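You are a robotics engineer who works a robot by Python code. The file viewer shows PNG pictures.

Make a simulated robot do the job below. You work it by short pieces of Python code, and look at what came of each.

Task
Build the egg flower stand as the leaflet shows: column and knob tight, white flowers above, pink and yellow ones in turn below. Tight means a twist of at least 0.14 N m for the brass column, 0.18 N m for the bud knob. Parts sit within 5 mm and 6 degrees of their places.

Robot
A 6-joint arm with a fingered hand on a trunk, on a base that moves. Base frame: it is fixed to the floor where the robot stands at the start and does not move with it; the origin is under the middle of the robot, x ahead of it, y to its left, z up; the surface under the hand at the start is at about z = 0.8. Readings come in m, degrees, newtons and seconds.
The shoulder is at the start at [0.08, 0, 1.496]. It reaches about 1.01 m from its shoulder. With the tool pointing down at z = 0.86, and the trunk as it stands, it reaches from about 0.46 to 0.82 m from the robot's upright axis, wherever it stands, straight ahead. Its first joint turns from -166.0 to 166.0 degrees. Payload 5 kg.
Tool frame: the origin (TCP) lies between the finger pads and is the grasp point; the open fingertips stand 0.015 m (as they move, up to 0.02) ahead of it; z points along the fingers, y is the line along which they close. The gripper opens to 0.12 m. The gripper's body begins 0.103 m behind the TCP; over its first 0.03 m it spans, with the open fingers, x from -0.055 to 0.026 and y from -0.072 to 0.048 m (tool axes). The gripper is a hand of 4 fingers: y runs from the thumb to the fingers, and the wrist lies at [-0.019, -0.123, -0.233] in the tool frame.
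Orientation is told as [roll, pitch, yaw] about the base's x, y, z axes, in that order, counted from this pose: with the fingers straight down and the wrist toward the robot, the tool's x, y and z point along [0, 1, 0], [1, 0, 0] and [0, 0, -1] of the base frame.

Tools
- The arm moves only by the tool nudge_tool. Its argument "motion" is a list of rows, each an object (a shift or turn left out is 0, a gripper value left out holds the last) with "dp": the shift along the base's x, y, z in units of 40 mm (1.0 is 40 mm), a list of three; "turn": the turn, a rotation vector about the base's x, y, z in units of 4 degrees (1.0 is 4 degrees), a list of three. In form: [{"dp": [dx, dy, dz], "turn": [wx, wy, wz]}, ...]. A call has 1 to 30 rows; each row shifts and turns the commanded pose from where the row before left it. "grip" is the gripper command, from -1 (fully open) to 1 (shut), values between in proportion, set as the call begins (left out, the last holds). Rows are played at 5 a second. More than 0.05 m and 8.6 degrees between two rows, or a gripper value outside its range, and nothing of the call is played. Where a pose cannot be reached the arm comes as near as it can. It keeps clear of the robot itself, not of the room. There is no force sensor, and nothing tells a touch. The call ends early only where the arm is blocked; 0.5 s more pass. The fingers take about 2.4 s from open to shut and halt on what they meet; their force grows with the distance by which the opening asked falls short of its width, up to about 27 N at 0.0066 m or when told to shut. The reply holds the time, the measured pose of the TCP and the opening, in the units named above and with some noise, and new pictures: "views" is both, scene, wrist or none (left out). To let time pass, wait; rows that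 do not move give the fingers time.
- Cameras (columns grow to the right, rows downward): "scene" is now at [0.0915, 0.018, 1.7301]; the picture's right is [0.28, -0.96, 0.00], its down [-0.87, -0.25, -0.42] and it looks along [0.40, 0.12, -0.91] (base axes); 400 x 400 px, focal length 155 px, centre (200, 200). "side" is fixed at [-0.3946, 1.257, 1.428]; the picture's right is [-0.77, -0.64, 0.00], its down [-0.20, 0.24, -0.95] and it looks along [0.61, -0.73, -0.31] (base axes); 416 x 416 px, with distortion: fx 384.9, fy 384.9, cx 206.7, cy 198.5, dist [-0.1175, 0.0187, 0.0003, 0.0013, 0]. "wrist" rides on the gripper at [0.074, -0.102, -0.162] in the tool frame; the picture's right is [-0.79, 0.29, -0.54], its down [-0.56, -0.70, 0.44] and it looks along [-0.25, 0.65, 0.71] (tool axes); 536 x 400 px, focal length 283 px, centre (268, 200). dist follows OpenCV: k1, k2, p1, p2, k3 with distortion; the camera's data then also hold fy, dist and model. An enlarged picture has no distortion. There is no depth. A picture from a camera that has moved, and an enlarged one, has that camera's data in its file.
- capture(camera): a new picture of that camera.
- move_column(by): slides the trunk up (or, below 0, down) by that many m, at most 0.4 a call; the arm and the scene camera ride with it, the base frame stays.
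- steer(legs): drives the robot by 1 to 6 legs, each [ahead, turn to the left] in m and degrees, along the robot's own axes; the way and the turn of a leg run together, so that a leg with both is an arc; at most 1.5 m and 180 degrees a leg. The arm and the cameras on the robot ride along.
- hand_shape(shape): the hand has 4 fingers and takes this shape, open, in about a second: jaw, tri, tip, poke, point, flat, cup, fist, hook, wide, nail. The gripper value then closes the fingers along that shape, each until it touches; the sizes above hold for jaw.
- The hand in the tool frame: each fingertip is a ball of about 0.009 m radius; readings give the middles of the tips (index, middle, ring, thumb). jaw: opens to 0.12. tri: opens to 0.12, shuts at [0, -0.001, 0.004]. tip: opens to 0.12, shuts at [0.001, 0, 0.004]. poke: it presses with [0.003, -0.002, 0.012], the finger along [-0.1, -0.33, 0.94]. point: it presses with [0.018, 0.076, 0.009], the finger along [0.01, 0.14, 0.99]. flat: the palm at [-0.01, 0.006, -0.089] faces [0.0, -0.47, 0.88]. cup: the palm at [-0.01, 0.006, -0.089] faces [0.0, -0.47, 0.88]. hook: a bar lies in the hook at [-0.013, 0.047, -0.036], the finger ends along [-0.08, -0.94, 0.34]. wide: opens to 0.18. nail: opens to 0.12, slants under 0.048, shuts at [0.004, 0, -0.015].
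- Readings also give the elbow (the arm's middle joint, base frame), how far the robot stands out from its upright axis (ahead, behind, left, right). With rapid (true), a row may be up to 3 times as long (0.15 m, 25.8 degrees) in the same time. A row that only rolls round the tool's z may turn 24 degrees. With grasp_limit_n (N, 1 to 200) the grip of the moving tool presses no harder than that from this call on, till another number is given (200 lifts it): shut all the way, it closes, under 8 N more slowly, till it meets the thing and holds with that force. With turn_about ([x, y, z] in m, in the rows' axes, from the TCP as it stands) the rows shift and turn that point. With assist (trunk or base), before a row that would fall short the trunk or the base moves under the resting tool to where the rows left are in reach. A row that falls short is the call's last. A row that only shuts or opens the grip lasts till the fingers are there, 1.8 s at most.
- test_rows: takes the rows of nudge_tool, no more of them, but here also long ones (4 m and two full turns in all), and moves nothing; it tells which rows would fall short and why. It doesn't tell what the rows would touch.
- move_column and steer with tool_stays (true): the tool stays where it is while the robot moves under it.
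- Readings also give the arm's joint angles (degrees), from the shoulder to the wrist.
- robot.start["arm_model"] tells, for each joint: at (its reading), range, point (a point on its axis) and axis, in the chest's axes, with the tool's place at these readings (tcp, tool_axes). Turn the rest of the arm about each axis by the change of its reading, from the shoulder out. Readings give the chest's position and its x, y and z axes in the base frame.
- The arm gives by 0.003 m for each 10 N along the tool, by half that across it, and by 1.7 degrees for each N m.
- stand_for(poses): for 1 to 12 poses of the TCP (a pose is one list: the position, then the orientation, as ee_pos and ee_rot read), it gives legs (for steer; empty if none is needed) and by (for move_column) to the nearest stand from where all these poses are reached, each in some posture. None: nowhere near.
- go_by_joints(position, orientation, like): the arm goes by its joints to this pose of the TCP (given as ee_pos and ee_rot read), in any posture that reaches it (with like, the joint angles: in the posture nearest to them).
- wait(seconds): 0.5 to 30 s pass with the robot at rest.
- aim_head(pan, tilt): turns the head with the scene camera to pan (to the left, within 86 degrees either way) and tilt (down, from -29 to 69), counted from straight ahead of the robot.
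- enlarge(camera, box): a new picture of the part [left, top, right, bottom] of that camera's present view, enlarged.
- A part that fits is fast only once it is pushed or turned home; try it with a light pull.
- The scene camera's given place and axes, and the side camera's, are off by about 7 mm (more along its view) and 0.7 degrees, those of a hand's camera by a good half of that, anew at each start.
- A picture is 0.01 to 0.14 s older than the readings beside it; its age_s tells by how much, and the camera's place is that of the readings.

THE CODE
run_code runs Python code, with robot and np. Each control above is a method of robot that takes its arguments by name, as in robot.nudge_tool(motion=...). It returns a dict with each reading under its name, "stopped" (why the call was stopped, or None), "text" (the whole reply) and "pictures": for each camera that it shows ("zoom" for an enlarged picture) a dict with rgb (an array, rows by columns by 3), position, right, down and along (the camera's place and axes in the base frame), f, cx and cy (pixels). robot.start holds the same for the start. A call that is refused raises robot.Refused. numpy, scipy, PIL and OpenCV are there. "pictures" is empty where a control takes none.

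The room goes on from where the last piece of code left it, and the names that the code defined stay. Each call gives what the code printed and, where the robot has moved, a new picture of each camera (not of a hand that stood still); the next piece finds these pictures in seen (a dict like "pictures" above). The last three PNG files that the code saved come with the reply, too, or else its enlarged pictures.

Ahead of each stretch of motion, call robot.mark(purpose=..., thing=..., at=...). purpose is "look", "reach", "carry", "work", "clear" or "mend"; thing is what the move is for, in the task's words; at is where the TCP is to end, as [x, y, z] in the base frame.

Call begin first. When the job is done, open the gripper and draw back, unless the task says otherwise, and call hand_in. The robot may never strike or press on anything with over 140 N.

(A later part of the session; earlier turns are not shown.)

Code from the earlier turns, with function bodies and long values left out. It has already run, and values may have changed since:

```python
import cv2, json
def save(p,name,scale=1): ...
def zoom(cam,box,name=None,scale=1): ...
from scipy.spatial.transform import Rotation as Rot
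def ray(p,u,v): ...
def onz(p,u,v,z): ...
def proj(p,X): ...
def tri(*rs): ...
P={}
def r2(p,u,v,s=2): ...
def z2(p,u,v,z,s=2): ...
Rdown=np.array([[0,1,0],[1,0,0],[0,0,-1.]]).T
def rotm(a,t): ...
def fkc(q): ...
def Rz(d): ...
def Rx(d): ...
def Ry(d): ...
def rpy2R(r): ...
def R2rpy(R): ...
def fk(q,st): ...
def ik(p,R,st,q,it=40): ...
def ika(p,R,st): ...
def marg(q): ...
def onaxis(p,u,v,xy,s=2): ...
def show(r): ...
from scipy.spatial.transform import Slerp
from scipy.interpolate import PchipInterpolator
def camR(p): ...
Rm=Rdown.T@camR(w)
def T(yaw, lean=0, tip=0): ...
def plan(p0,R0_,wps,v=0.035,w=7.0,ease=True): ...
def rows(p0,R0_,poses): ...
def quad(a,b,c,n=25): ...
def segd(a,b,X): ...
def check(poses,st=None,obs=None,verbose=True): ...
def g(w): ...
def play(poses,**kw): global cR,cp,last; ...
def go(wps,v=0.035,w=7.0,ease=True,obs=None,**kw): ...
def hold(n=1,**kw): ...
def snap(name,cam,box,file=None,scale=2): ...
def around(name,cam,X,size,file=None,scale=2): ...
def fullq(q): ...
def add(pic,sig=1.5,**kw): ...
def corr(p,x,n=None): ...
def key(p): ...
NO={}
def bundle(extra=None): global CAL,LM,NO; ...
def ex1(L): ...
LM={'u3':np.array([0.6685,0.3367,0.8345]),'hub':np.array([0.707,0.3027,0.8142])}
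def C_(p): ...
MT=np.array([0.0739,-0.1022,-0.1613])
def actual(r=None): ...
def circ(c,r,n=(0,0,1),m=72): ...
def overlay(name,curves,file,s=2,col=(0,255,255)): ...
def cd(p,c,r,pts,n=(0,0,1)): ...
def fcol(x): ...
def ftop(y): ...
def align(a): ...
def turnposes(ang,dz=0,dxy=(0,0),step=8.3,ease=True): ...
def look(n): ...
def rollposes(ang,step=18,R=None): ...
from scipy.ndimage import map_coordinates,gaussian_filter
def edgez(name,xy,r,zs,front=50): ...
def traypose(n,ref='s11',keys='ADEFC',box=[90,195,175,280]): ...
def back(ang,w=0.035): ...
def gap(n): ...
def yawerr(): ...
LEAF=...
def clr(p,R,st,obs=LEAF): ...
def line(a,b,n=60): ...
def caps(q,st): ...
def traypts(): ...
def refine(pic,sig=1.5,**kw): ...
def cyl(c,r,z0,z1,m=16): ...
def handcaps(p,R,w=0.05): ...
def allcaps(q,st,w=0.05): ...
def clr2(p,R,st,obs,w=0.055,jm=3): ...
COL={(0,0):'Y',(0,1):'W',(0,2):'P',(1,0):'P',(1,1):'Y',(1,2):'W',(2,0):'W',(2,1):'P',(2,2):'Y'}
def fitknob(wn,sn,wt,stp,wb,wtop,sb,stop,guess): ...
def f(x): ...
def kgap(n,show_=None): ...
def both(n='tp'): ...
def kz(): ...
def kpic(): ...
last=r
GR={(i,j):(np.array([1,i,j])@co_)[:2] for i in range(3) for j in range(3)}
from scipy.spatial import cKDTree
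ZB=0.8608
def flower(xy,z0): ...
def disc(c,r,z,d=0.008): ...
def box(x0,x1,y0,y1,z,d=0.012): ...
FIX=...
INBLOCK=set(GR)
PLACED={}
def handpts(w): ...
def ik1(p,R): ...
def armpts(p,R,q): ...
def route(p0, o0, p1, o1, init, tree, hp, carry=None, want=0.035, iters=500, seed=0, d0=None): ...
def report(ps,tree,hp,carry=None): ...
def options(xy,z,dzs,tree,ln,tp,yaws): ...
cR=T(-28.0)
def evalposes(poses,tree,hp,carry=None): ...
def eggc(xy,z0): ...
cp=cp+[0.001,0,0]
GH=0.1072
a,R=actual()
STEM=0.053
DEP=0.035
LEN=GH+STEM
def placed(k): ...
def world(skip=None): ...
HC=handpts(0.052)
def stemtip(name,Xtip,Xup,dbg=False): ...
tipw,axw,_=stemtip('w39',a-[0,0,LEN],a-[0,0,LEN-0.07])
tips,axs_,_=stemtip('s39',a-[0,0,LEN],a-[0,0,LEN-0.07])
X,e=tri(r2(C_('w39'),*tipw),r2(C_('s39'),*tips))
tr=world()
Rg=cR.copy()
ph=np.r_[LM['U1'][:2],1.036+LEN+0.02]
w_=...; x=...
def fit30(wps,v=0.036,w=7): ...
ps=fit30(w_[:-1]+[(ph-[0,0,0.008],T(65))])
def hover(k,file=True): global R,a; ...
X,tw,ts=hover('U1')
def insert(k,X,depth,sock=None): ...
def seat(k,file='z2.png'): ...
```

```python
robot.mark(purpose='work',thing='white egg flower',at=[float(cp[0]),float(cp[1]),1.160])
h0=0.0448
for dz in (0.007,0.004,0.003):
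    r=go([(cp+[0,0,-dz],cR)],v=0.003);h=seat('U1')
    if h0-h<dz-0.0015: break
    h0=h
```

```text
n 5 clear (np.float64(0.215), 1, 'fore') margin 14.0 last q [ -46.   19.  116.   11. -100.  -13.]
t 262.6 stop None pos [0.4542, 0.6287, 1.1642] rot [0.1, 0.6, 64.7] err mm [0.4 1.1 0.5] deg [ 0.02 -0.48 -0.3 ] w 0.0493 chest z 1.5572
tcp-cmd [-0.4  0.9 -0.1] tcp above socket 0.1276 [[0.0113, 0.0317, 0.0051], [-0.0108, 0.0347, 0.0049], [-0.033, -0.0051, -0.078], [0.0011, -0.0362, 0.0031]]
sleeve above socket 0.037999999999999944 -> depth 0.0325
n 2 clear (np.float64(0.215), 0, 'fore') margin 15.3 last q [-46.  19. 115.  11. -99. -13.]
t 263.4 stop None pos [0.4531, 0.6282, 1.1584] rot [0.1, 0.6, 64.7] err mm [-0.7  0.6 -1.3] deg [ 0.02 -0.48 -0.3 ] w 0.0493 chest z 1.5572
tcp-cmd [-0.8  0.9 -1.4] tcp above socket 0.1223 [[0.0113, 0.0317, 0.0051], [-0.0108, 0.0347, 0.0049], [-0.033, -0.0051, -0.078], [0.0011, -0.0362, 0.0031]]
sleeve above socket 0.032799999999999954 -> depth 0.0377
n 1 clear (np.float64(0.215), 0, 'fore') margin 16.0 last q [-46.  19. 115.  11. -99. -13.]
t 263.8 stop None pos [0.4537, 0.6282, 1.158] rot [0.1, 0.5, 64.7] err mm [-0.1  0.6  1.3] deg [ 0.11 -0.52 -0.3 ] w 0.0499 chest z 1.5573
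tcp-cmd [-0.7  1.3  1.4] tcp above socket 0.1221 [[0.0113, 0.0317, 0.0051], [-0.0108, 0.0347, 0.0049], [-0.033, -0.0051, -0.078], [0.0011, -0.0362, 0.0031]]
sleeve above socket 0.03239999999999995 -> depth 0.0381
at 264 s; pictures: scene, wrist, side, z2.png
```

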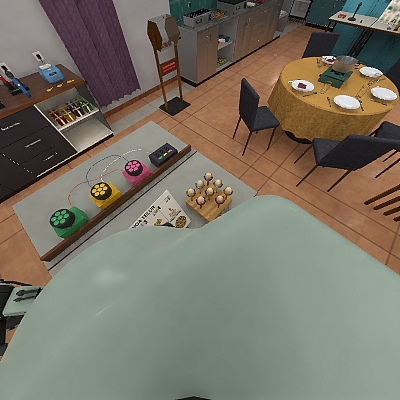

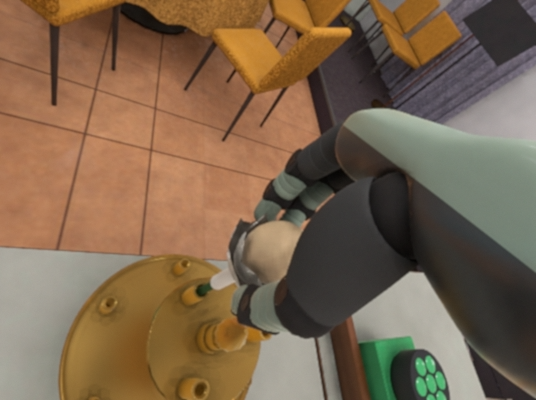

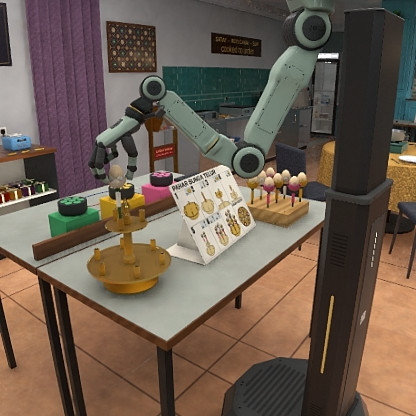

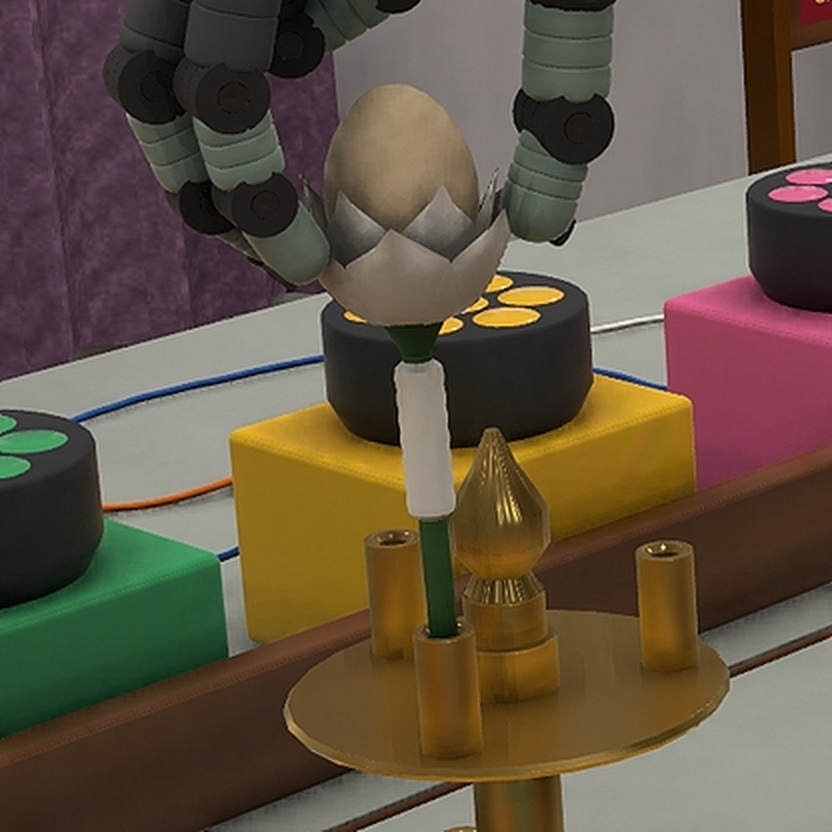

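```python
DEP=0.037;PLACED['U1']='W';ZS=LEN-DEP
def plan(p0,R0_,wps,v=0.035,w=7.0,ease=True):
    ps=[np.array(p0,float)]+[np.array(a_,float) for a_,b_ in wps];Rs=[R0_]+[b_ for a_,b_ in wps];c=[0]
    for i in range(len(wps)):
        ang=np.degrees(np.linalg.norm(Rot.from_matrix(Rs[i+1]@Rs[i].T).as_rotvec()));c.append(c[-1]+max(np.linalg.norm(ps[i+1]-ps[i])/v,ang/w,1e-3))
    c=np.array(c);ps=np.array(ps);fp=PchipInterpolator(c,ps) if len(wps)>1 else (lambda s: ps[0]+np.multiply.outer(s/c[-1],ps[1]-ps[0]))
    sl=Slerp(c,Rot.from_matrix(Rs));sf=np.linspace(0,c[-1],200);Pf=fp(sf);Rf=sl(sf)
    ds=np.maximum(np.linalg.norm(np.diff(Pf,axis=0),axis=1)/v,np.degrees((Rf[1:]*Rf[:-1].inv()).magnitude())/w)+1e-9;cs=np.r_[0,np.cumsum(ds)]
    e=ease and cs[-1]>1.5;n=int(np.ceil(cs[-1]+(1.5 if e else 0)));wt=np.ones(n)
    if e and n>=4: wt[0]=0.5;wt[-1]=0.3;wt[-2]=0.7
    ss=np.clip(np.interp(np.cumsum(wt)/wt.sum()*cs[-1],cs,sf),0,c[-1])
    return list(zip(fp(ss),sl(ss).as_matrix()))
for ln,tp in ((0,0),(0,5)):
    print(ln,tp)
    for ij in ((1,2),(0,1)): print(ij,options(GR[ij],ZB+GH,(0,0.02,0.04,0.2),world(ij),ln,tp,range(-145,21,10)))
    print('U2',options(LM['U2'][:2],1.036+ZS,(0,0.025,0.05),world(),ln,tp,range(-30,131,10)))
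    PLACED['U2']='W'
    print('U0',options(LM['U0'][:2],1.036+ZS,(0,0.025,0.05),world(),ln,tp,range(-30,131,10)))
    del PLACED['U2'];print('U0 first',options(LM['U0'][:2],1.036+ZS,(0,0.025,0.05),world(),ln,tp,range(-30,131,10)))
    PLACED['U0']='W';print('U2 last',options(LM['U2'][:2],1.036+ZS,(0,0.025,0.05),world(),ln,tp,range(-30,131,10)));del PLACED['U0']
```

```text
0 0
(1, 2) [(-125, 10, 3), (-115, 2, 7), (-105, -2, 11), (-95, -6, 14), (-85, -6, 16), (-75, -4, 18), (-65, 0, 19), (-55, 6, 20), (-45, 6, 19), (-35, 0, 18), (-25, -6, 16), (-15, -7, 13), (-5, -6, 10), (5, -6, 7), (15, -8, 4)]
(0, 1) [(-105, -7, 5), (-95, -6, 9), (-85, -6, 12), (-75, -7, 14), (-65, -7, 16), (-55, -3, 17), (-45, 3, 18), (-35, 9, 17), (-25, 2, 16), (-15, -3, 14), (-5, -6, 11), (5, -6, 9), (15, -5, 5)]
U2 [(30, 21, 3), (40, 13, 4), (50, 5, 4), (60, -1, 3)]
U0 [(0, 6, 3), (10, 0, 6), (20, -2, 8), (30, -3, 9), (40, -2, 10), (50, 0, 10), (60, 5, 10), (70, 12, 9), (80, 20, 7), (90, 22, 4)]
U0 first [(0, 6, 3), (10, 14, 6), (20, 21, 8), (30, 29, 9), (40, 37, 10), (50, 45, 10), (60, 46, 10), (70, 38, 9), (80, 30, 7), (90, 22, 4)]
U2 last [(30, -5, 3), (40, -6, 4), (50, -6, 4), (60, -3, 3)]
0 5
(1, 2) [(-125, 9, 6), (-115, 1, 10), (-105, -4, 14), (-95, -7, 18), (-85, -7, 21), (-75, -6, 22), (-65, -2, 21), (-55, 5, 20), (-45, 7, 20), (-35, 0, 20), (-25, -3, 20), (-15, -5, 17), (-5, -7, 13), (5, -7, 9), (15, -7, 5)]
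(0, 1) [(-115, -3, 4), (-105, -5, 8), (-95, -7, 12), (-85, -7, 16), (-75, -6, 19), (-65, -5, 21), (-55, 0, 22), (-45, 4, 21), (-35, 8, 21), (-25, 1, 21), (-15, -5, 18), (-5, -7, 15), (5, -7, 12), (15, -6, 8)]
U2 [(10, 37, 4), (20, 29, 7), (30, 21, 9), (40, 13, 10), (50, 6, 10), (60, 0, 9), (70, -3, 7), (80, -4, 5)]
U0 [(-10, 0, 4), (0, 5, 7), (10, 0, 10), (20, -4, 13), (30, -5, 15), (40, -4, 15), (50, -1, 15), (60, 4, 15), (70, 12, 13), (80, 20, 11), (90, 22, 8), (100, 14, 5)]
U0 first [(-10, 0, 4), (0, 5, 7), (10, 13, 10), (20, 21, 13), (30, 29, 15), (40, 38, 15), (50, 46, 15), (60, 45, 15), (70, 38, 13), (80, 30, 11), (90, 22, 8), (100, 14, 5)]
U2 last [(10, -3, 4), (20, -4, 7), (30, -2, 9), (40, -4, 10), (50, -4, 10), (60, -1, 9), (70, -3, 7), (80, -4, 5)]
at 264 s; pictures: none, as the robot has not moved
```

```python
OPEN=0.072;HO=handpts(OPEN);NAME={'W':'white egg flower','P':'pink egg flower','Y':'yellow egg flower'}
def ori(R):
    e=Rot.from_matrix(R@Rdown.T).as_euler('ZXY',degrees=True);return (e[0],-e[1],-e[2])
def run(ps,**kw):
    t=robot.test_rows(motion=rows(cp,cR,ps if len(ps)<=30 else ps[1::2]+ps[-1:]))
    if 'every row is in reach' not in t['text']: print(t['text']);raise RuntimeError('not in reach')
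    if len(ps)>30: raise RuntimeError('too long %d'%len(ps))
    return play(ps,**kw)
def fit30(wps,v=0.036,w=7):
    while True:
        ps=plan(cp,cR,wps,v,w)
        if len(ps)<=30 or v>0.0485: return ps
        v+=0.001;w=min(w+0.15,8.3)
def plan_reach(ij,o1,init,lift,iters=350):
    tr=world();p1=np.r_[GR[ij],ZB+GH+0.062]
    w_,x=route(lift[-1][0],ori(lift[-1][1]),p1,o1,init,tr,HO,iters=iters,want=0.04);print(x)
    ps=fit30(lift+w_,0.04);d,m=report(ps,tr,HO);return ps,d,m
def pregrasp(ij):
    a,R=actual();print('tcp-cmd',((a-cp)*1000).round(1))
    around('wp','wrist',np.r_[GR[ij],ZB+0.07],210)
    overlay('wp',[circ(np.r_[GR[k],ZB],0.0045,m=30) for k in GR]+[circ(np.r_[GR[k],ZB+0.109],0.0333) for k in INBLOCK],'z1.png')
o1=(-50,0,5)
ps,d,m=plan_reach((1,2),o1,[[0.52,0.5,1.25,40],[0.58,0.2,1.17,0],[0.52,-0.15,1.10,-35]],[(cp+[0,0,0.03],cR),(cp+[0,0,0.06],cR)])
assert m>2 and d>-0.002
robot.mark(purpose='clear',thing='white egg flower',at=[float(cp[0]),float(cp[1]),float(cp[2]+0.06)])
hold(1,grip=g(OPEN))
around('chk','side',LM['U1']+[0,0,0.06],80,'z2.png')
robot.mark(purpose='reach',thing='white egg flower',at=[float(GR[1,2][0]),float(GR[1,2][1]),ZB+GH])
r=run(ps);pregrasp((1,2));seat('U1');
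```

```text
[[  0.5156   0.5632   1.2363  41.8121]
 [  0.5385   0.3837   1.1954  11.1855]
 [  0.4486  -0.2149   1.0965 -19.6216]]
rows 30 min clear 0.007 i1 at 0 joint margin 4.1 at 14 
  [  6  31  36  53  76  95 100 100 100 100 100 100 100  97  88  81  75  71  69  69  74  93 100  90  84  67  51  40  36  31]
t 265.3 stop None pos [0.453, 0.6293, 1.1568] rot [0.2, 0.6, 64.7] err mm [-0.8  1.7  0.1] deg [ 0.06 -0.39 -0.3 ] w 0.0707 chest z 1.5572
t 271.7 stop None pos [0.4326, -0.3243, 1.029] rot [-0.1, -5.0, -49.9] err mm [-0.8  0.6 -1. ] deg [-0.06  0.08  0.09] w 0.071 chest z 1.5572
tcp-cmd [-1.1  0.4 -0.8]
tcp-cmd [-1.1  0.4 -0.8] tcp above socket -0.0068 [[0.0118, 0.045, 0.0049], [-0.0117, 0.0444, 0.0051], [-0.0326, -0.0099, -0.0659], [0.0006, -0.0463, 0.0031]]
sleeve above socket 0.03299999999999995 -> depth 0.0375
at 272 s; pictures: scene, wrist, side, z1.png, z2.png
```

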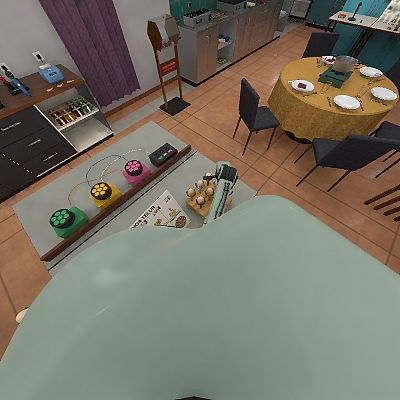

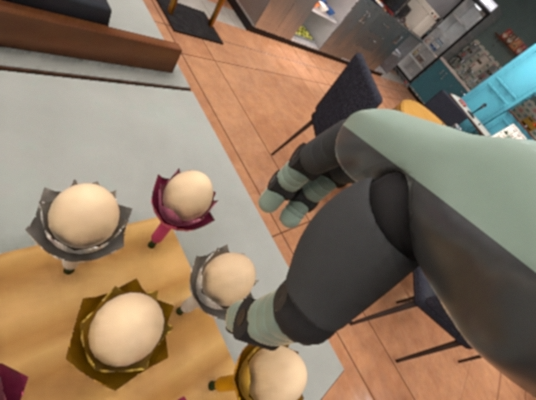

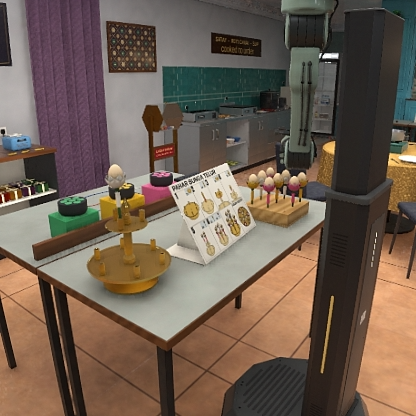

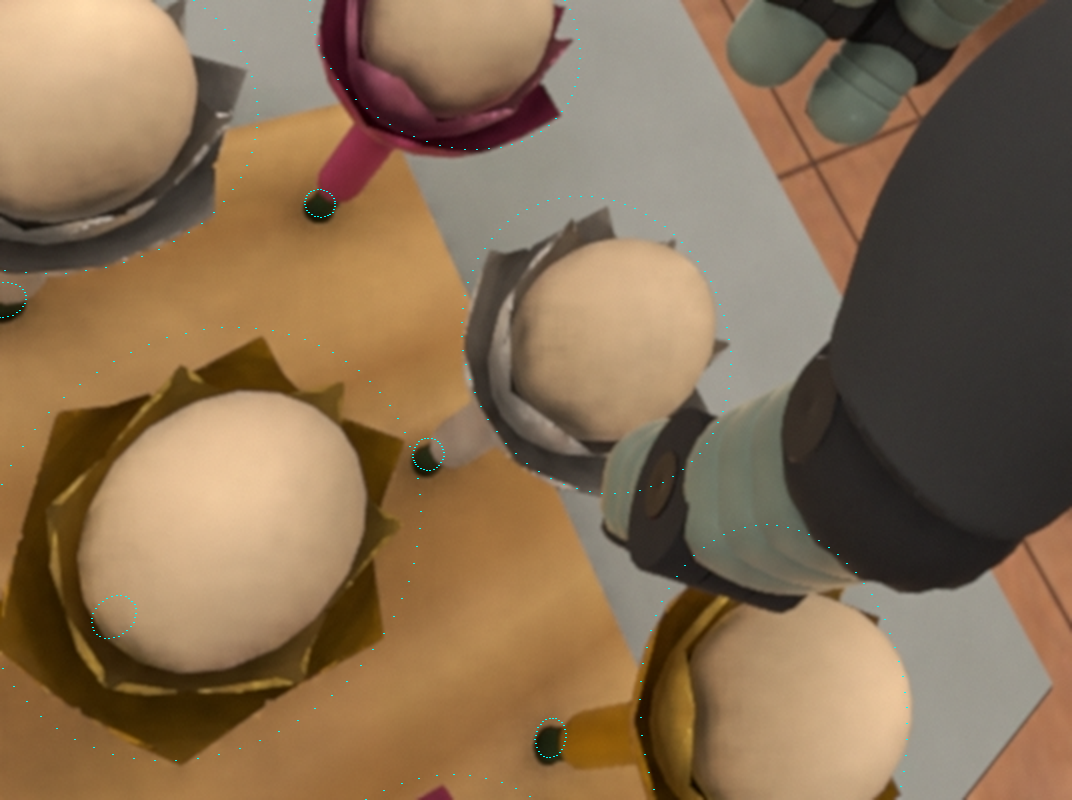

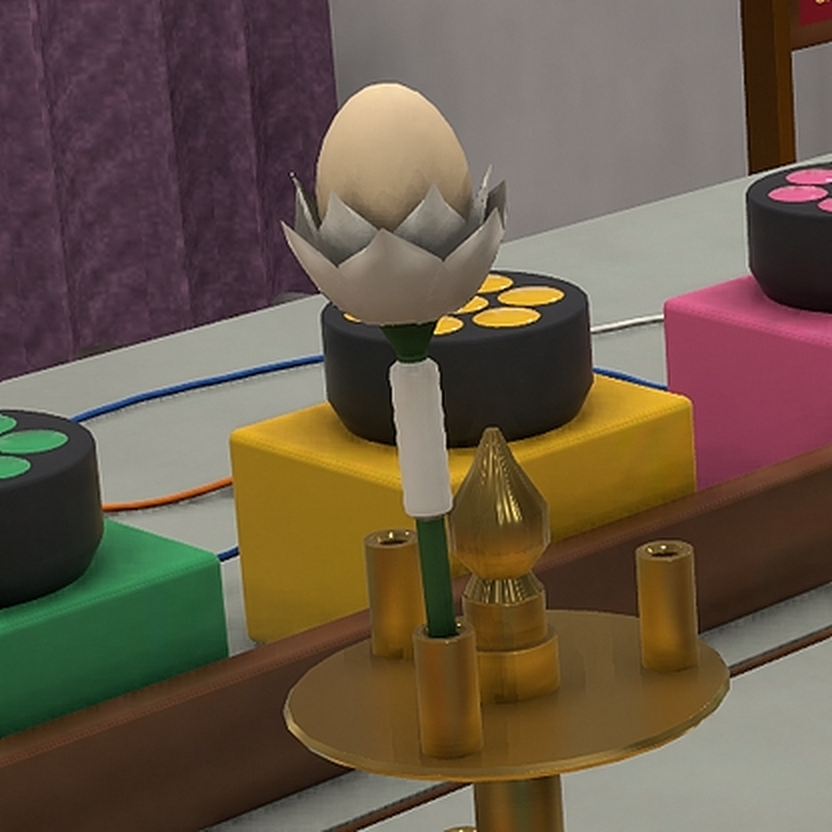

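```python
def grasp(ij,o):
    global Rg,a,R
    Rg=T(*o);pg=np.r_[GR[ij],ZB+GH-0.004]-0.004*Rg[:,2]
    r=go([(pg+[0,0,0.03],Rg),(pg,Rg)],v=0.018,obs=LEAF)
    r=hold(1,grip=1,grasp_limit_n=12);r=hold(2)
    a,R=actual();print('tcp-cmd',((a-cp)*1000).round(1),r['fingertips'])
    snap('wg','wrist',[150,160,365,320],'z1.png')
    assert 0.044<r['gripper_width']<0.058
grasp((1,2),o1)
def plan_carry(ij,k,o1,init,iters=500,hv=0.012,want=0.035):
    INBLOCK.discard(ij);tr=world();lift=[(cp+[0,0,0.03],cR),(cp+[0,0,0.066],cR)]
    p1=LM[k]+[0,0,LEN-0.004+hv]-0.004*T(*o1)[:,2]
    w_,x=route(lift[-1][0],ori(cR),p1,o1,init,tr,HC,carry=Rg,iters=iters,want=want);print(x)
    return lift,w_,tr
lift,w_,tr=plan_carry((1,2),'U2',(25,0,5),[[0.45,-0.3,1.16,-48],[0.60,-0.08,1.2,-20],[0.62,0.25,1.22,5],[0.5,0.46,1.235,20]])
ps=plan(cp,cR,lift+w_,0.044,7.5);report(ps,tr,HC,Rg)
```

```text
n 5 clear (np.float64(0.193), 4, 'cam') margin 47.3 last q [ 64.  13.  87.  11. -59. -16.]
t 273.2 stop None pos [0.4319, -0.3224, 0.9678] rot [-0.2, -5.0, -50.3] err mm [-1.3  2.3 -0.2] deg [-0.13  0.15 -0.32] w 0.071 chest z 1.5572
t 274.6 stop None pos [0.432, -0.3226, 0.9677] rot [-0.2, -5.1, -50.3] err mm [-1.2  2.1 -0.3] deg [-0.2   0.09 -0.32] w 0.0516 chest z 1.5572
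t 275.4 stop None pos [0.432, -0.3226, 0.9678] rot [-0.2, -5.1, -50.3] err mm [-1.2  2.1 -0.2] deg [-0.2   0.09 -0.32] w 0.0503 chest z 1.5572
tcp-cmd [-1.1  1.5  0.3] [[0.0115, 0.0333, 0.0044], [-0.0115, 0.0327, 0.005], [-0.0328, -0.0072, -0.0757], [-0.0002, -0.0367, 0.0028]]
[[  0.4498  -0.3099   1.1519 -33.1684]
 [  0.6104  -0.0194   1.2449 -24.8493]
 [  0.6183   0.1288   1.2369  11.4212]
 [  0.5236   0.4371   1.2242  22.5408]]
rows 29 min clear 0.002 flower at 0 joint margin 5.2 at 20 
  [ 2 10 43 37 38 45 36 53 67 85 56 35 42 49 55 60 65 70 71 67 61 53 43 35 57 75 36 10 10]
at 275 s; pictures: scene, wrist, side, z1.png
```

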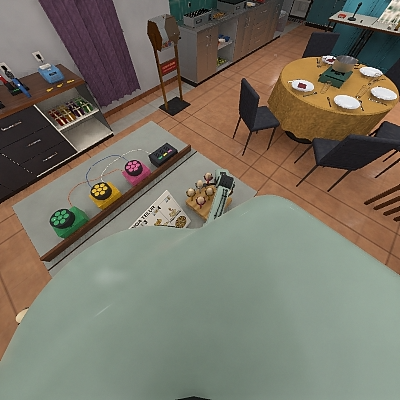

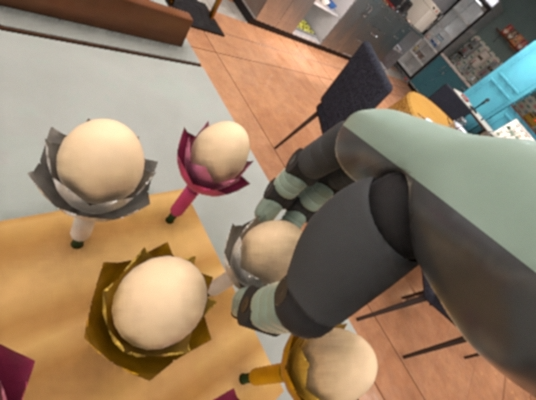

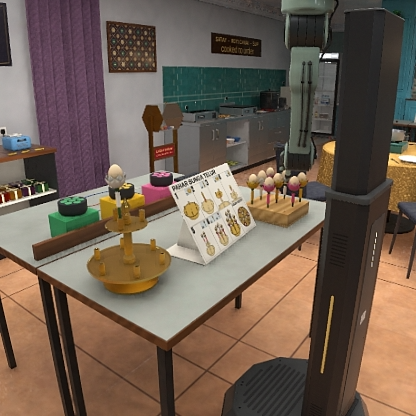

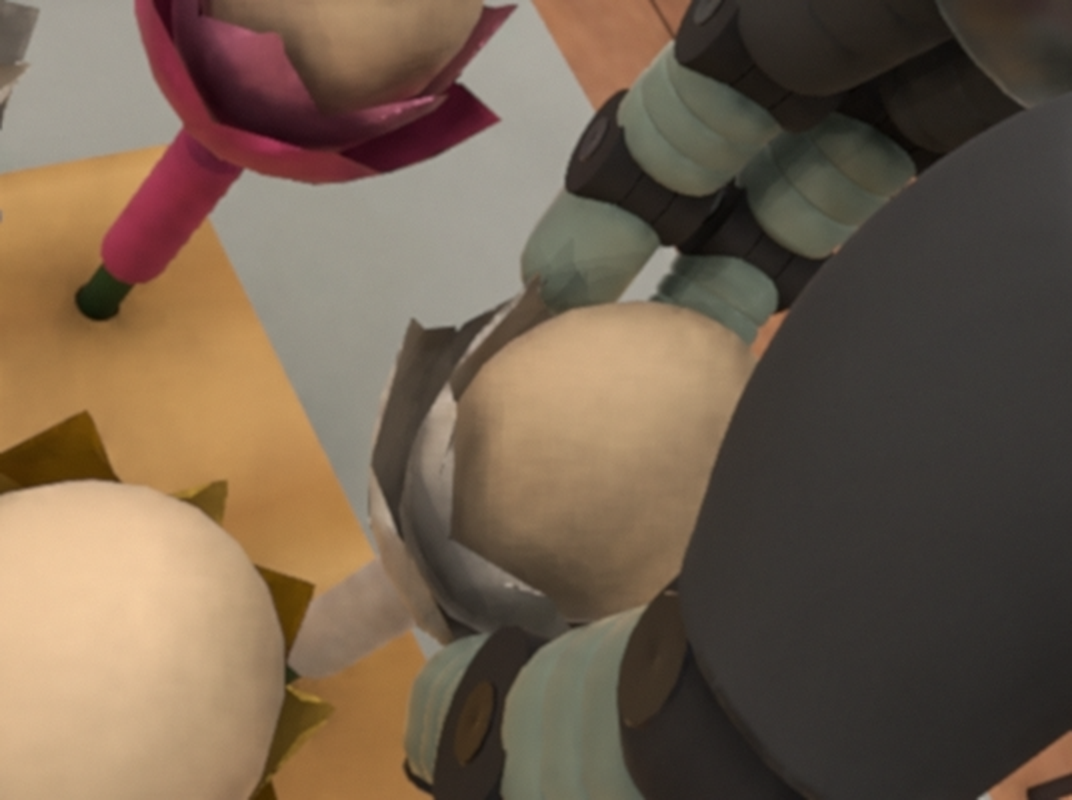

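```python
def carry(ij,k,lift,w_,tr):
    robot.mark(purpose='carry',thing=NAME[COL[ij]],at=[float(LM[k][0]),float(LM[k][1]),float(LM[k][2]+ZS)])
    p0=cp.copy();r=play([(p0+[0,0,z],cR) for z in (0.005,0.015,0.031,0.05,0.066)])
    assert r['gripper_width']>0.045
    a,R=actual();up=(R@Rg.T)[:,2];Xt=a-LEN*up
    around('wl','wrist',Xt+0.03*up,90,'z3.png')
    try:
        tw,_,_=stemtip('wl',Xt,Xt+0.07*up);print('tip off mm',((z2(C_('wl'),*tw,Xt[2])-Xt)*1000).round(1))
    except Exception as e: print('tip hidden',e)
    ps=fit30(w_,0.038);d,m=report(ps,tr,HC,Rg);assert d>0.004 and m>2
    run(ps);hold(1)
    return hover(k)
X,tw,ts=carry((1,2),'U2',lift,w_,tr)
```

```text
t 276.8 stop None pos [0.4339, -0.3235, 1.0343] rot [-0.2, -5.1, -50.3] err mm [0.7 1.2 0.3] deg [-0.2   0.09 -0.32] w 0.0502 chest z 1.5572
tip off mm [  2.2 -17.4   0. ]
rows 30 min clear 0.01 flower at 29 joint margin 5.2 at 21 
  [29 40 35 40 43 36 50 66 78 71 43 35 44 50 56 61 66 70 71 68 63 56 47 38 40 68 69 31 10 10]
t 283.3 stop None pos [0.4558, 0.5432, 1.2073] rot [0.0, -5.0, 24.7] err mm [ 0.1  0.7 -0.9] deg [-0.   0.  -0.3] w 0.0491 chest z 1.5572
t 283.6 stop None pos [0.4558, 0.5448, 1.2075] rot [0.0, -5.0, 24.7] err mm [ 0.1  2.3 -0.7] deg [-0.   0.  -0.3] w 0.0491 chest z 1.5572
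tip-socket mm [ 0.6  3.7 12.6] [0.0006, 0.0006] tip-tcp [   1.     2.  -158.3] tcp-cmd [-0.1  1.8 -1.2]
socket px [463.9 389.5] [430.1 548.5]
at 284 s; pictures: scene, wrist, side, z3.png, z1.png, z2.png
```

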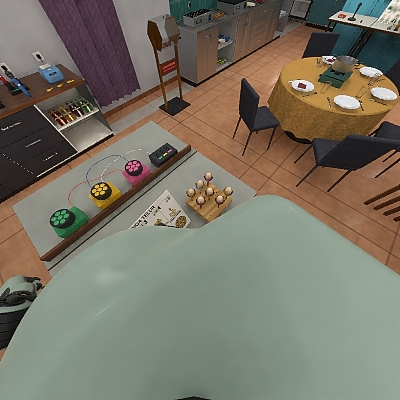

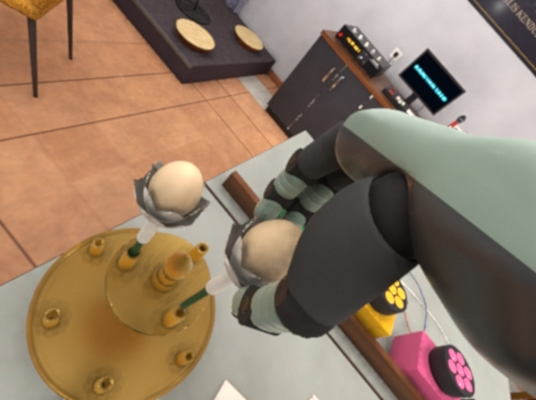

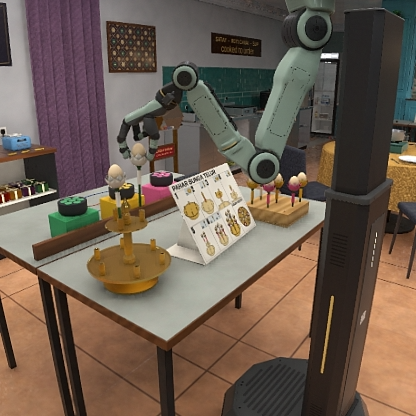

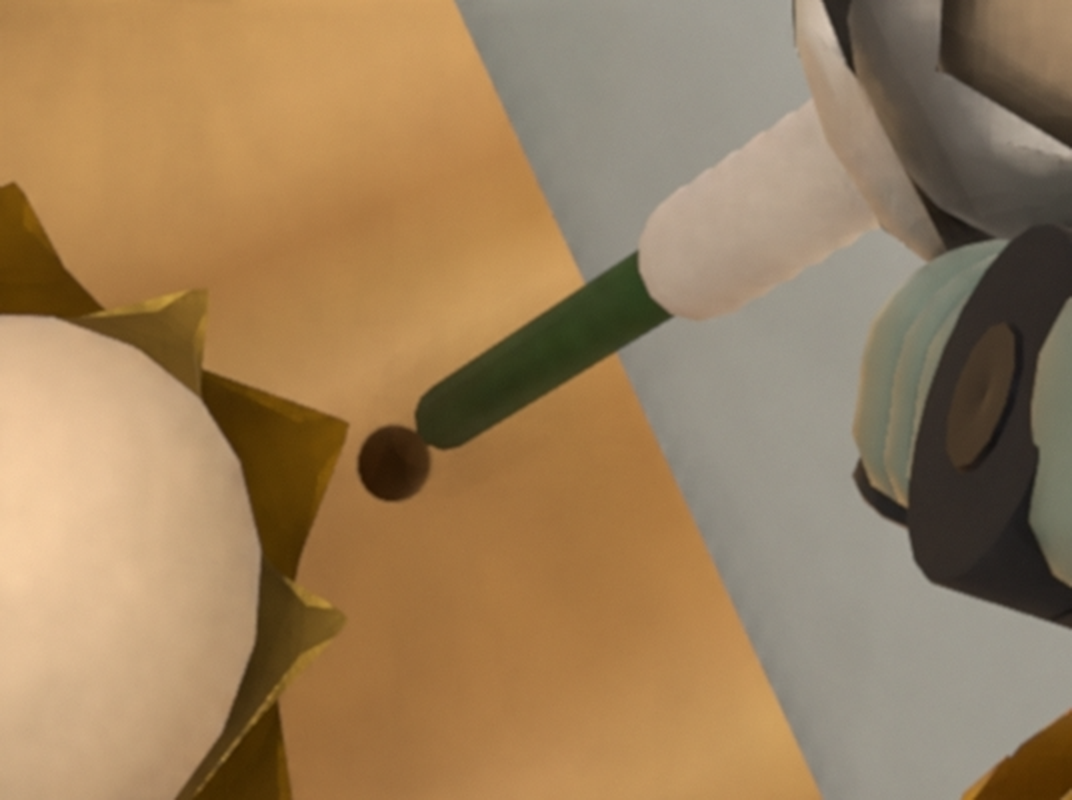

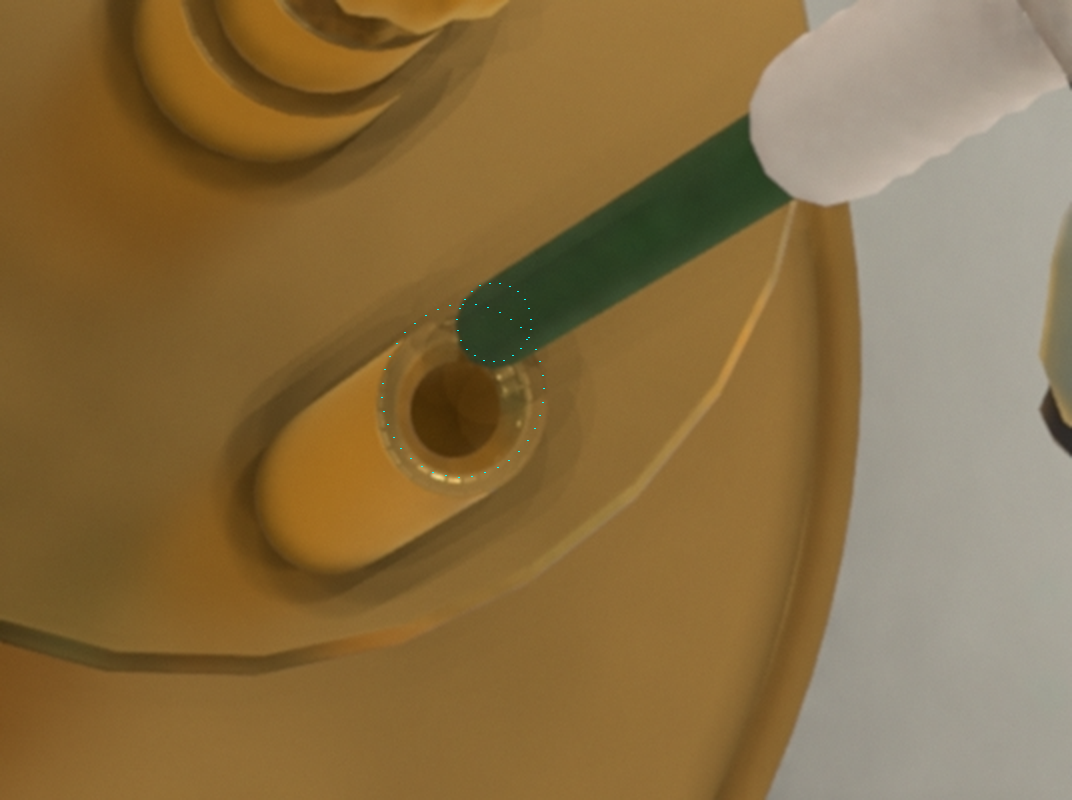

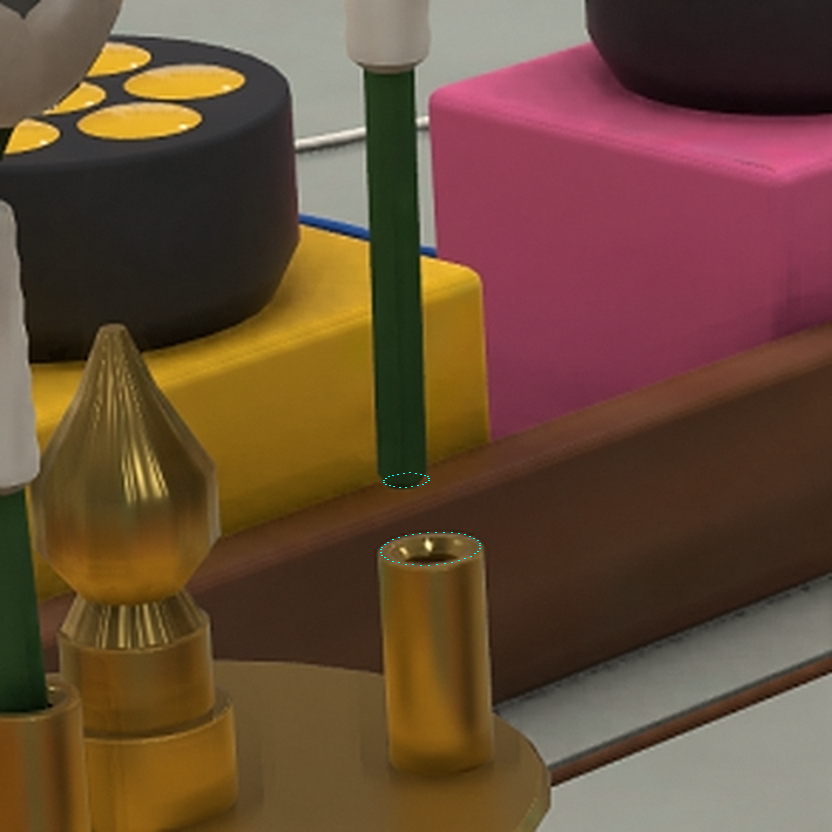

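```python
def insert2(k,wpx,tw,ts,press=0.002):
    global a
    if wpx is not None: refine('wh',1.0,**{k:wpx})
    cw=C_('wh');X,e=tri(r2(cw,*tw),r2(C_('sh'),*ts))
    n=NO.get(key(P['wh']),np.zeros(6));c0=corr(P['wh'],n);Rh=camR(c0)@Rm.T;ah=c0['position']-Rh@MT
    tt=Rh.T@(X-ah);gc=np.array([0,-0.001,0.004])
    print('tip-socket',((X-LM[k])*1000).round(1),e,'tip in tool',(tt*1000).round(1),'tcp(pic)-cmd',((ah-cp)*1000).round(1))
    dR=Rh@cR.T;Rc=align(Rh@(gc-tt));Rn=Rc@cR
    tipvec=(Rc@Rh)@tt;off=np.array([-0.0004,0.0007,0])*0.5+np.clip(ah-cp,-0.002,0.002)*[0.4,0.4,0]
    top=LM[k]-tipvec-off;print('tilt fix',np.degrees(Rot.from_matrix(Rc).magnitude()).round(2))
    ps=plan(cp,cR,[(top+[0,0,0.005],Rn)],0.004,1.5,False)+[(top+[0,0,z],Rn) for z in (0.002,-0.002,-0.008,-0.016,-0.024,-0.031,-0.036,-DEP-press)]
    r=play(ps);return seat(k)
h=insert2('U2',(462,405),tw,ts)
```

```text
refine [ 0.     -0.0008  0.0003  0.0763  0.0092  0.0199] [ 0.  -0.1]
tip-socket [ 0.9  4.3 12.8] [0.0001, 0.0001] tip in tool [  2.4 -12.  157.5] tcp(pic)-cmd [ 0.4  1.9 -1.4]
tilt fix 1.15
t 286.2 stop None pos [0.4557, 0.5429, 1.1583] rot [-0.5, -4.5, 24.6] err mm [-1.   1.1  3.4] deg [ 0.36 -0.29 -0.44] w 0.0489 chest z 1.5569
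tcp-cmd [-0.9  1.5  3.5] tcp above socket 0.1224 [[0.0115, 0.0333, 0.0044], [-0.0115, 0.0327, 0.005], [-0.0329, -0.0045, -0.0781], [0.0005, -0.0365, 0.0039]]
sleeve above socket 0.03219999999999995 -> depth 0.0383
at 286 s; pictures: scene, wrist, side, z2.png
```

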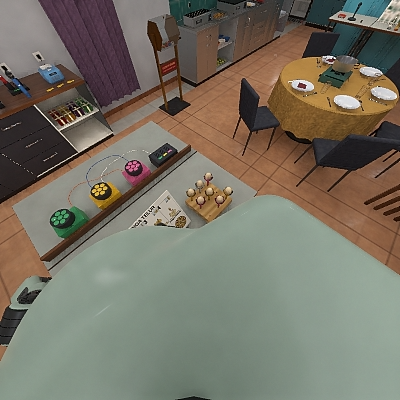

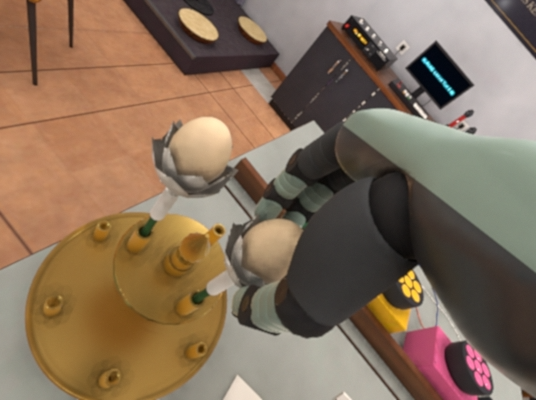

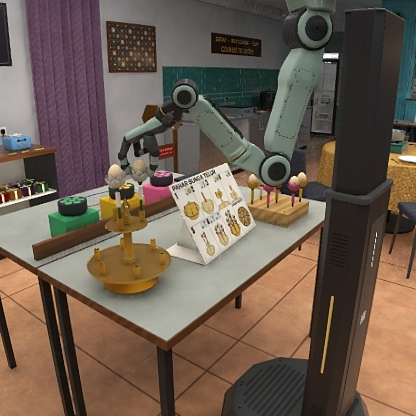

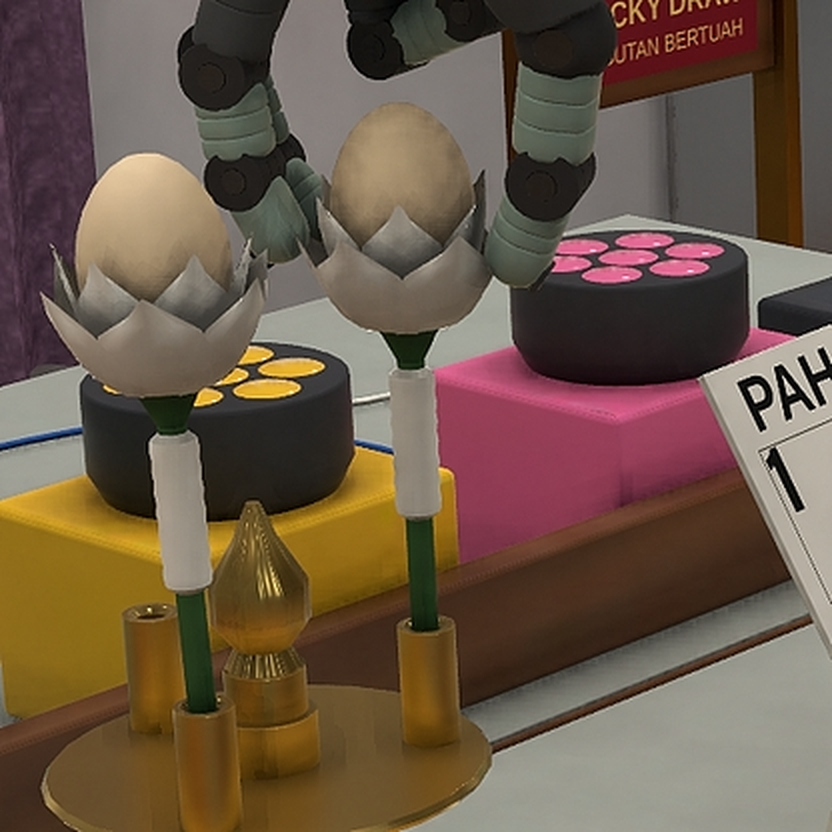

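```python
PLACED['U2']='W'
def leave(k,ij,o1,init,lift=None):
    lift=lift or [(cp+[0,0,0.03],cR),(cp+[0,0,0.062],cR)]
    ps,d,m=plan_reach(ij,o1,init,lift);assert m>2 and d>-0.002
    robot.mark(purpose='clear',thing=NAME[PLACED[k]],at=[float(x) for x in lift[-1][0]])
    hold(1,grip=g(OPEN))
    robot.mark(purpose='reach',thing=NAME[COL[ij]],at=[float(GR[ij][0]),float(GR[ij][1]),ZB+GH])
    r=run(ps);pregrasp(ij);seat(k)
o1=(-37,0,0)
leave('U2',(0,1),o1,[[0.52,0.44,1.22,15],[0.56,0.18,1.16,-5],[0.53,-0.12,1.10,-28]])
```

```text
[[  0.5016   0.4432   1.22    24.7957]
 [  0.5454   0.3036   1.1712  17.2262]
 [  0.5357  -0.1166   1.1014 -20.1027]]
rows 24 min clear 0.003 t1 at 0 joint margin 3.5 at 4 
  [  3  27  39  62  90 100 100 100  89  83  79  76  75  67  59  51  43  42  65  83  61  46  35  34]
t 287.7 stop None pos [0.456, 0.5425, 1.1536] rot [-0.6, -4.2, 24.7] err mm [-0.7  0.7 -1.3] deg [ 0.14 -0.06 -0.35] w 0.0715 chest z 1.5568
t 293.1 stop None pos [0.5122, -0.2377, 1.0307] rot [-0.4, -0.3, -37.2] err mm [0.5 1.4 0.7] deg [-0.5  0.  -0.2] w 0.0718 chest z 1.5568
tcp-cmd [0.3 1.  1.1]
tcp-cmd [0.3 1.  1.1] tcp above socket -0.0049 [[0.0113, 0.0451, 0.0049], [-0.0105, 0.045, 0.0054], [-0.0338, -0.0075, -0.0648], [0.0005, -0.0458, 0.0032]]
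sleeve above socket 0.03199999999999995 -> depth 0.0385
at 293 s; pictures: scene, wrist, side, z1.png, z2.png
```

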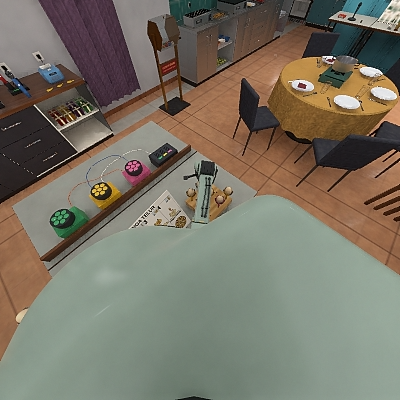

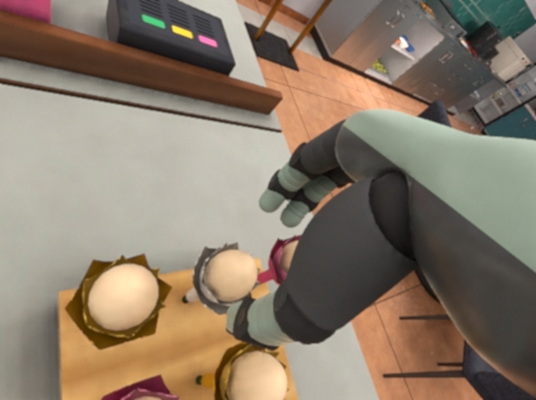

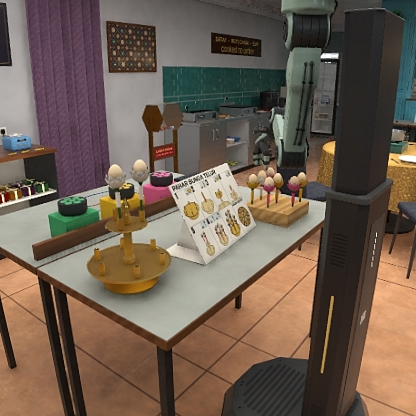

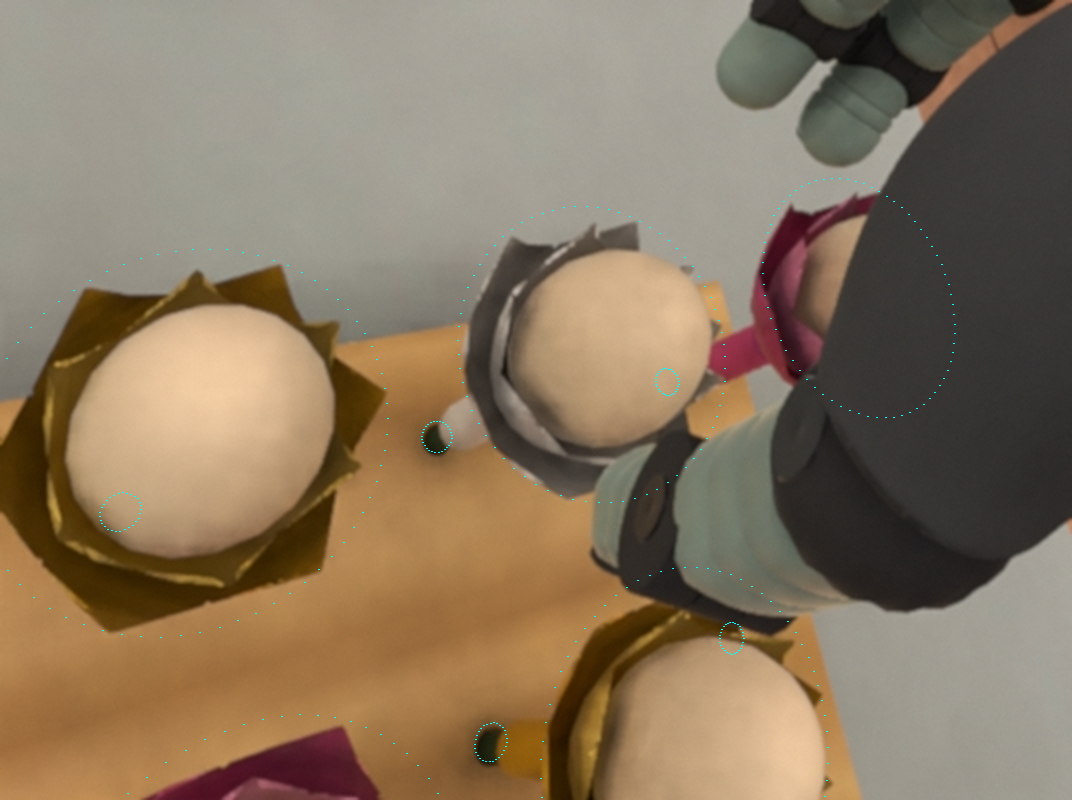

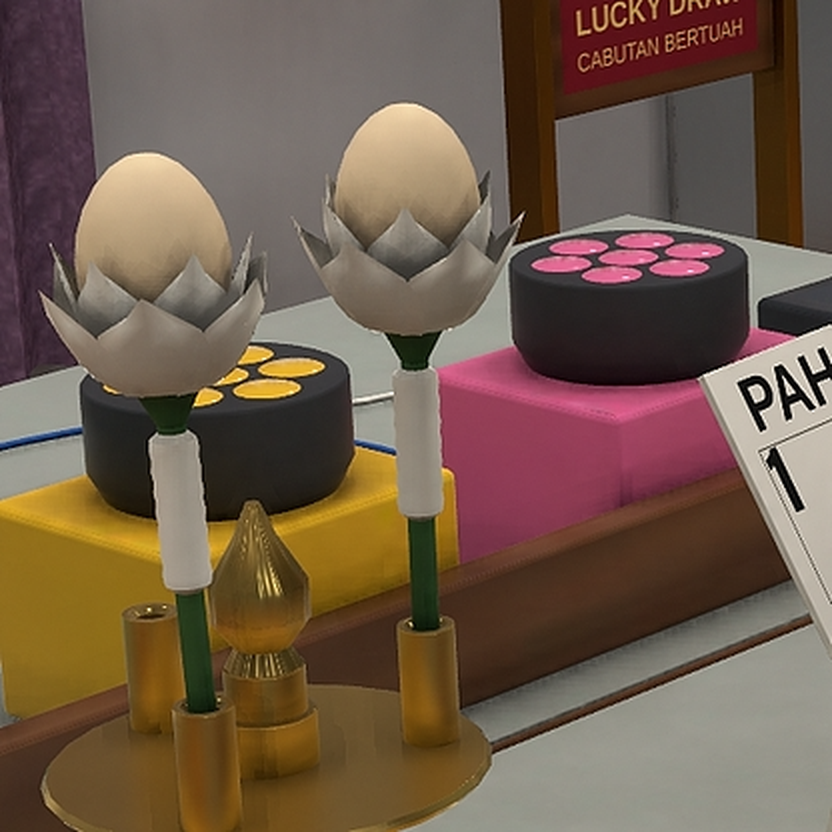

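```python
grasp((0,1),o1)
lift,w_,tr=plan_carry((0,1),'U0',(85,0,0),[[0.56,-0.22,1.16,-30],[0.65,-0.02,1.2,0],[0.66,0.3,1.21,40],[0.6,0.52,1.23,70]])
X,tw,ts=carry((0,1),'U0',lift,w_,tr)
```

```text
n 5 clear (np.float64(0.115), 4, 'cam') margin 40.2 last q [ 53.  13.  89.  10. -66. -17.]
t 294.5 stop None pos [0.5112, -0.2379, 0.9675] rot [-0.4, -0.2, -37.1] err mm [-0.5  1.2 -0.5] deg [-0.44  0.08 -0.1 ] w 0.0718 chest z 1.5572
t 296.2 stop None pos [0.5111, -0.2379, 0.9672] rot [-0.4, -0.2, -37.1] err mm [-0.6  1.2 -0.8] deg [-0.44  0.08 -0.1 ] w 0.0493 chest z 1.5572
t 296.8 stop None pos [0.5112, -0.2379, 0.9672] rot [-0.4, -0.2, -37.1] err mm [-0.5  1.2 -0.8] deg [-0.44  0.08 -0.1 ] w 0.0485 chest z 1.5572
tcp-cmd [-0.5  1.2 -0.9] [[0.0116, 0.0318, 0.0049], [-0.0108, 0.033, 0.0053], [-0.0322, -0.0068, -0.0764], [0.0006, -0.0368, 0.0042]]
[[  0.5592  -0.2067   1.0573 -30.3932]
 [  0.6196   0.0068   1.1384   1.8274]
 [  0.5846   0.2634   1.1716  24.9274]
 [  0.5569   0.4329   1.1907  59.0854]]
t 298.2 stop None pos [0.5104, -0.2384, 1.0345] rot [-0.5, -0.3, -37.1] err mm [-1.3  0.7  0.5] deg [-0.58  0.06 -0.1 ] w 0.0481 chest z 1.5572
tip off mm [ 2.5 -9.6  0. ]
rows 26 min clear 0.007 flower at 24 joint margin 5.2 at 21 
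  [16 30 33 42 56 38 35 43 37 44 48 51 53 54 54 54 54 54 53 58 79 53 35 26  7 10]
t 303.9 stop None pos [0.5284, 0.5876, 1.2074] rot [-0.1, -0.2, 84.9] err mm [-0.4  1.2 -0.8] deg [ 0.19 -0.12 -0.1 ] w 0.0483 chest z 1.5572
t 304.2 stop None pos [0.5268, 0.5881, 1.2076] rot [-0.1, -0.3, 84.8] err mm [-2.   1.7 -0.6] deg [ 0.29 -0.13 -0.2 ] w 0.0483 chest z 1.5563
tip-socket mm [ 0.1  1.7 15.1] [0.0005, 0.0005] tip-tcp [   2.5    0.1 -156.6] tcp-cmd [-2.4  1.6 -0.5]
socket px [474.2 379.5] [425.4 540.2]
at 304 s; pictures: scene, wrist, side, z3.png, z1.png, z2.png
```

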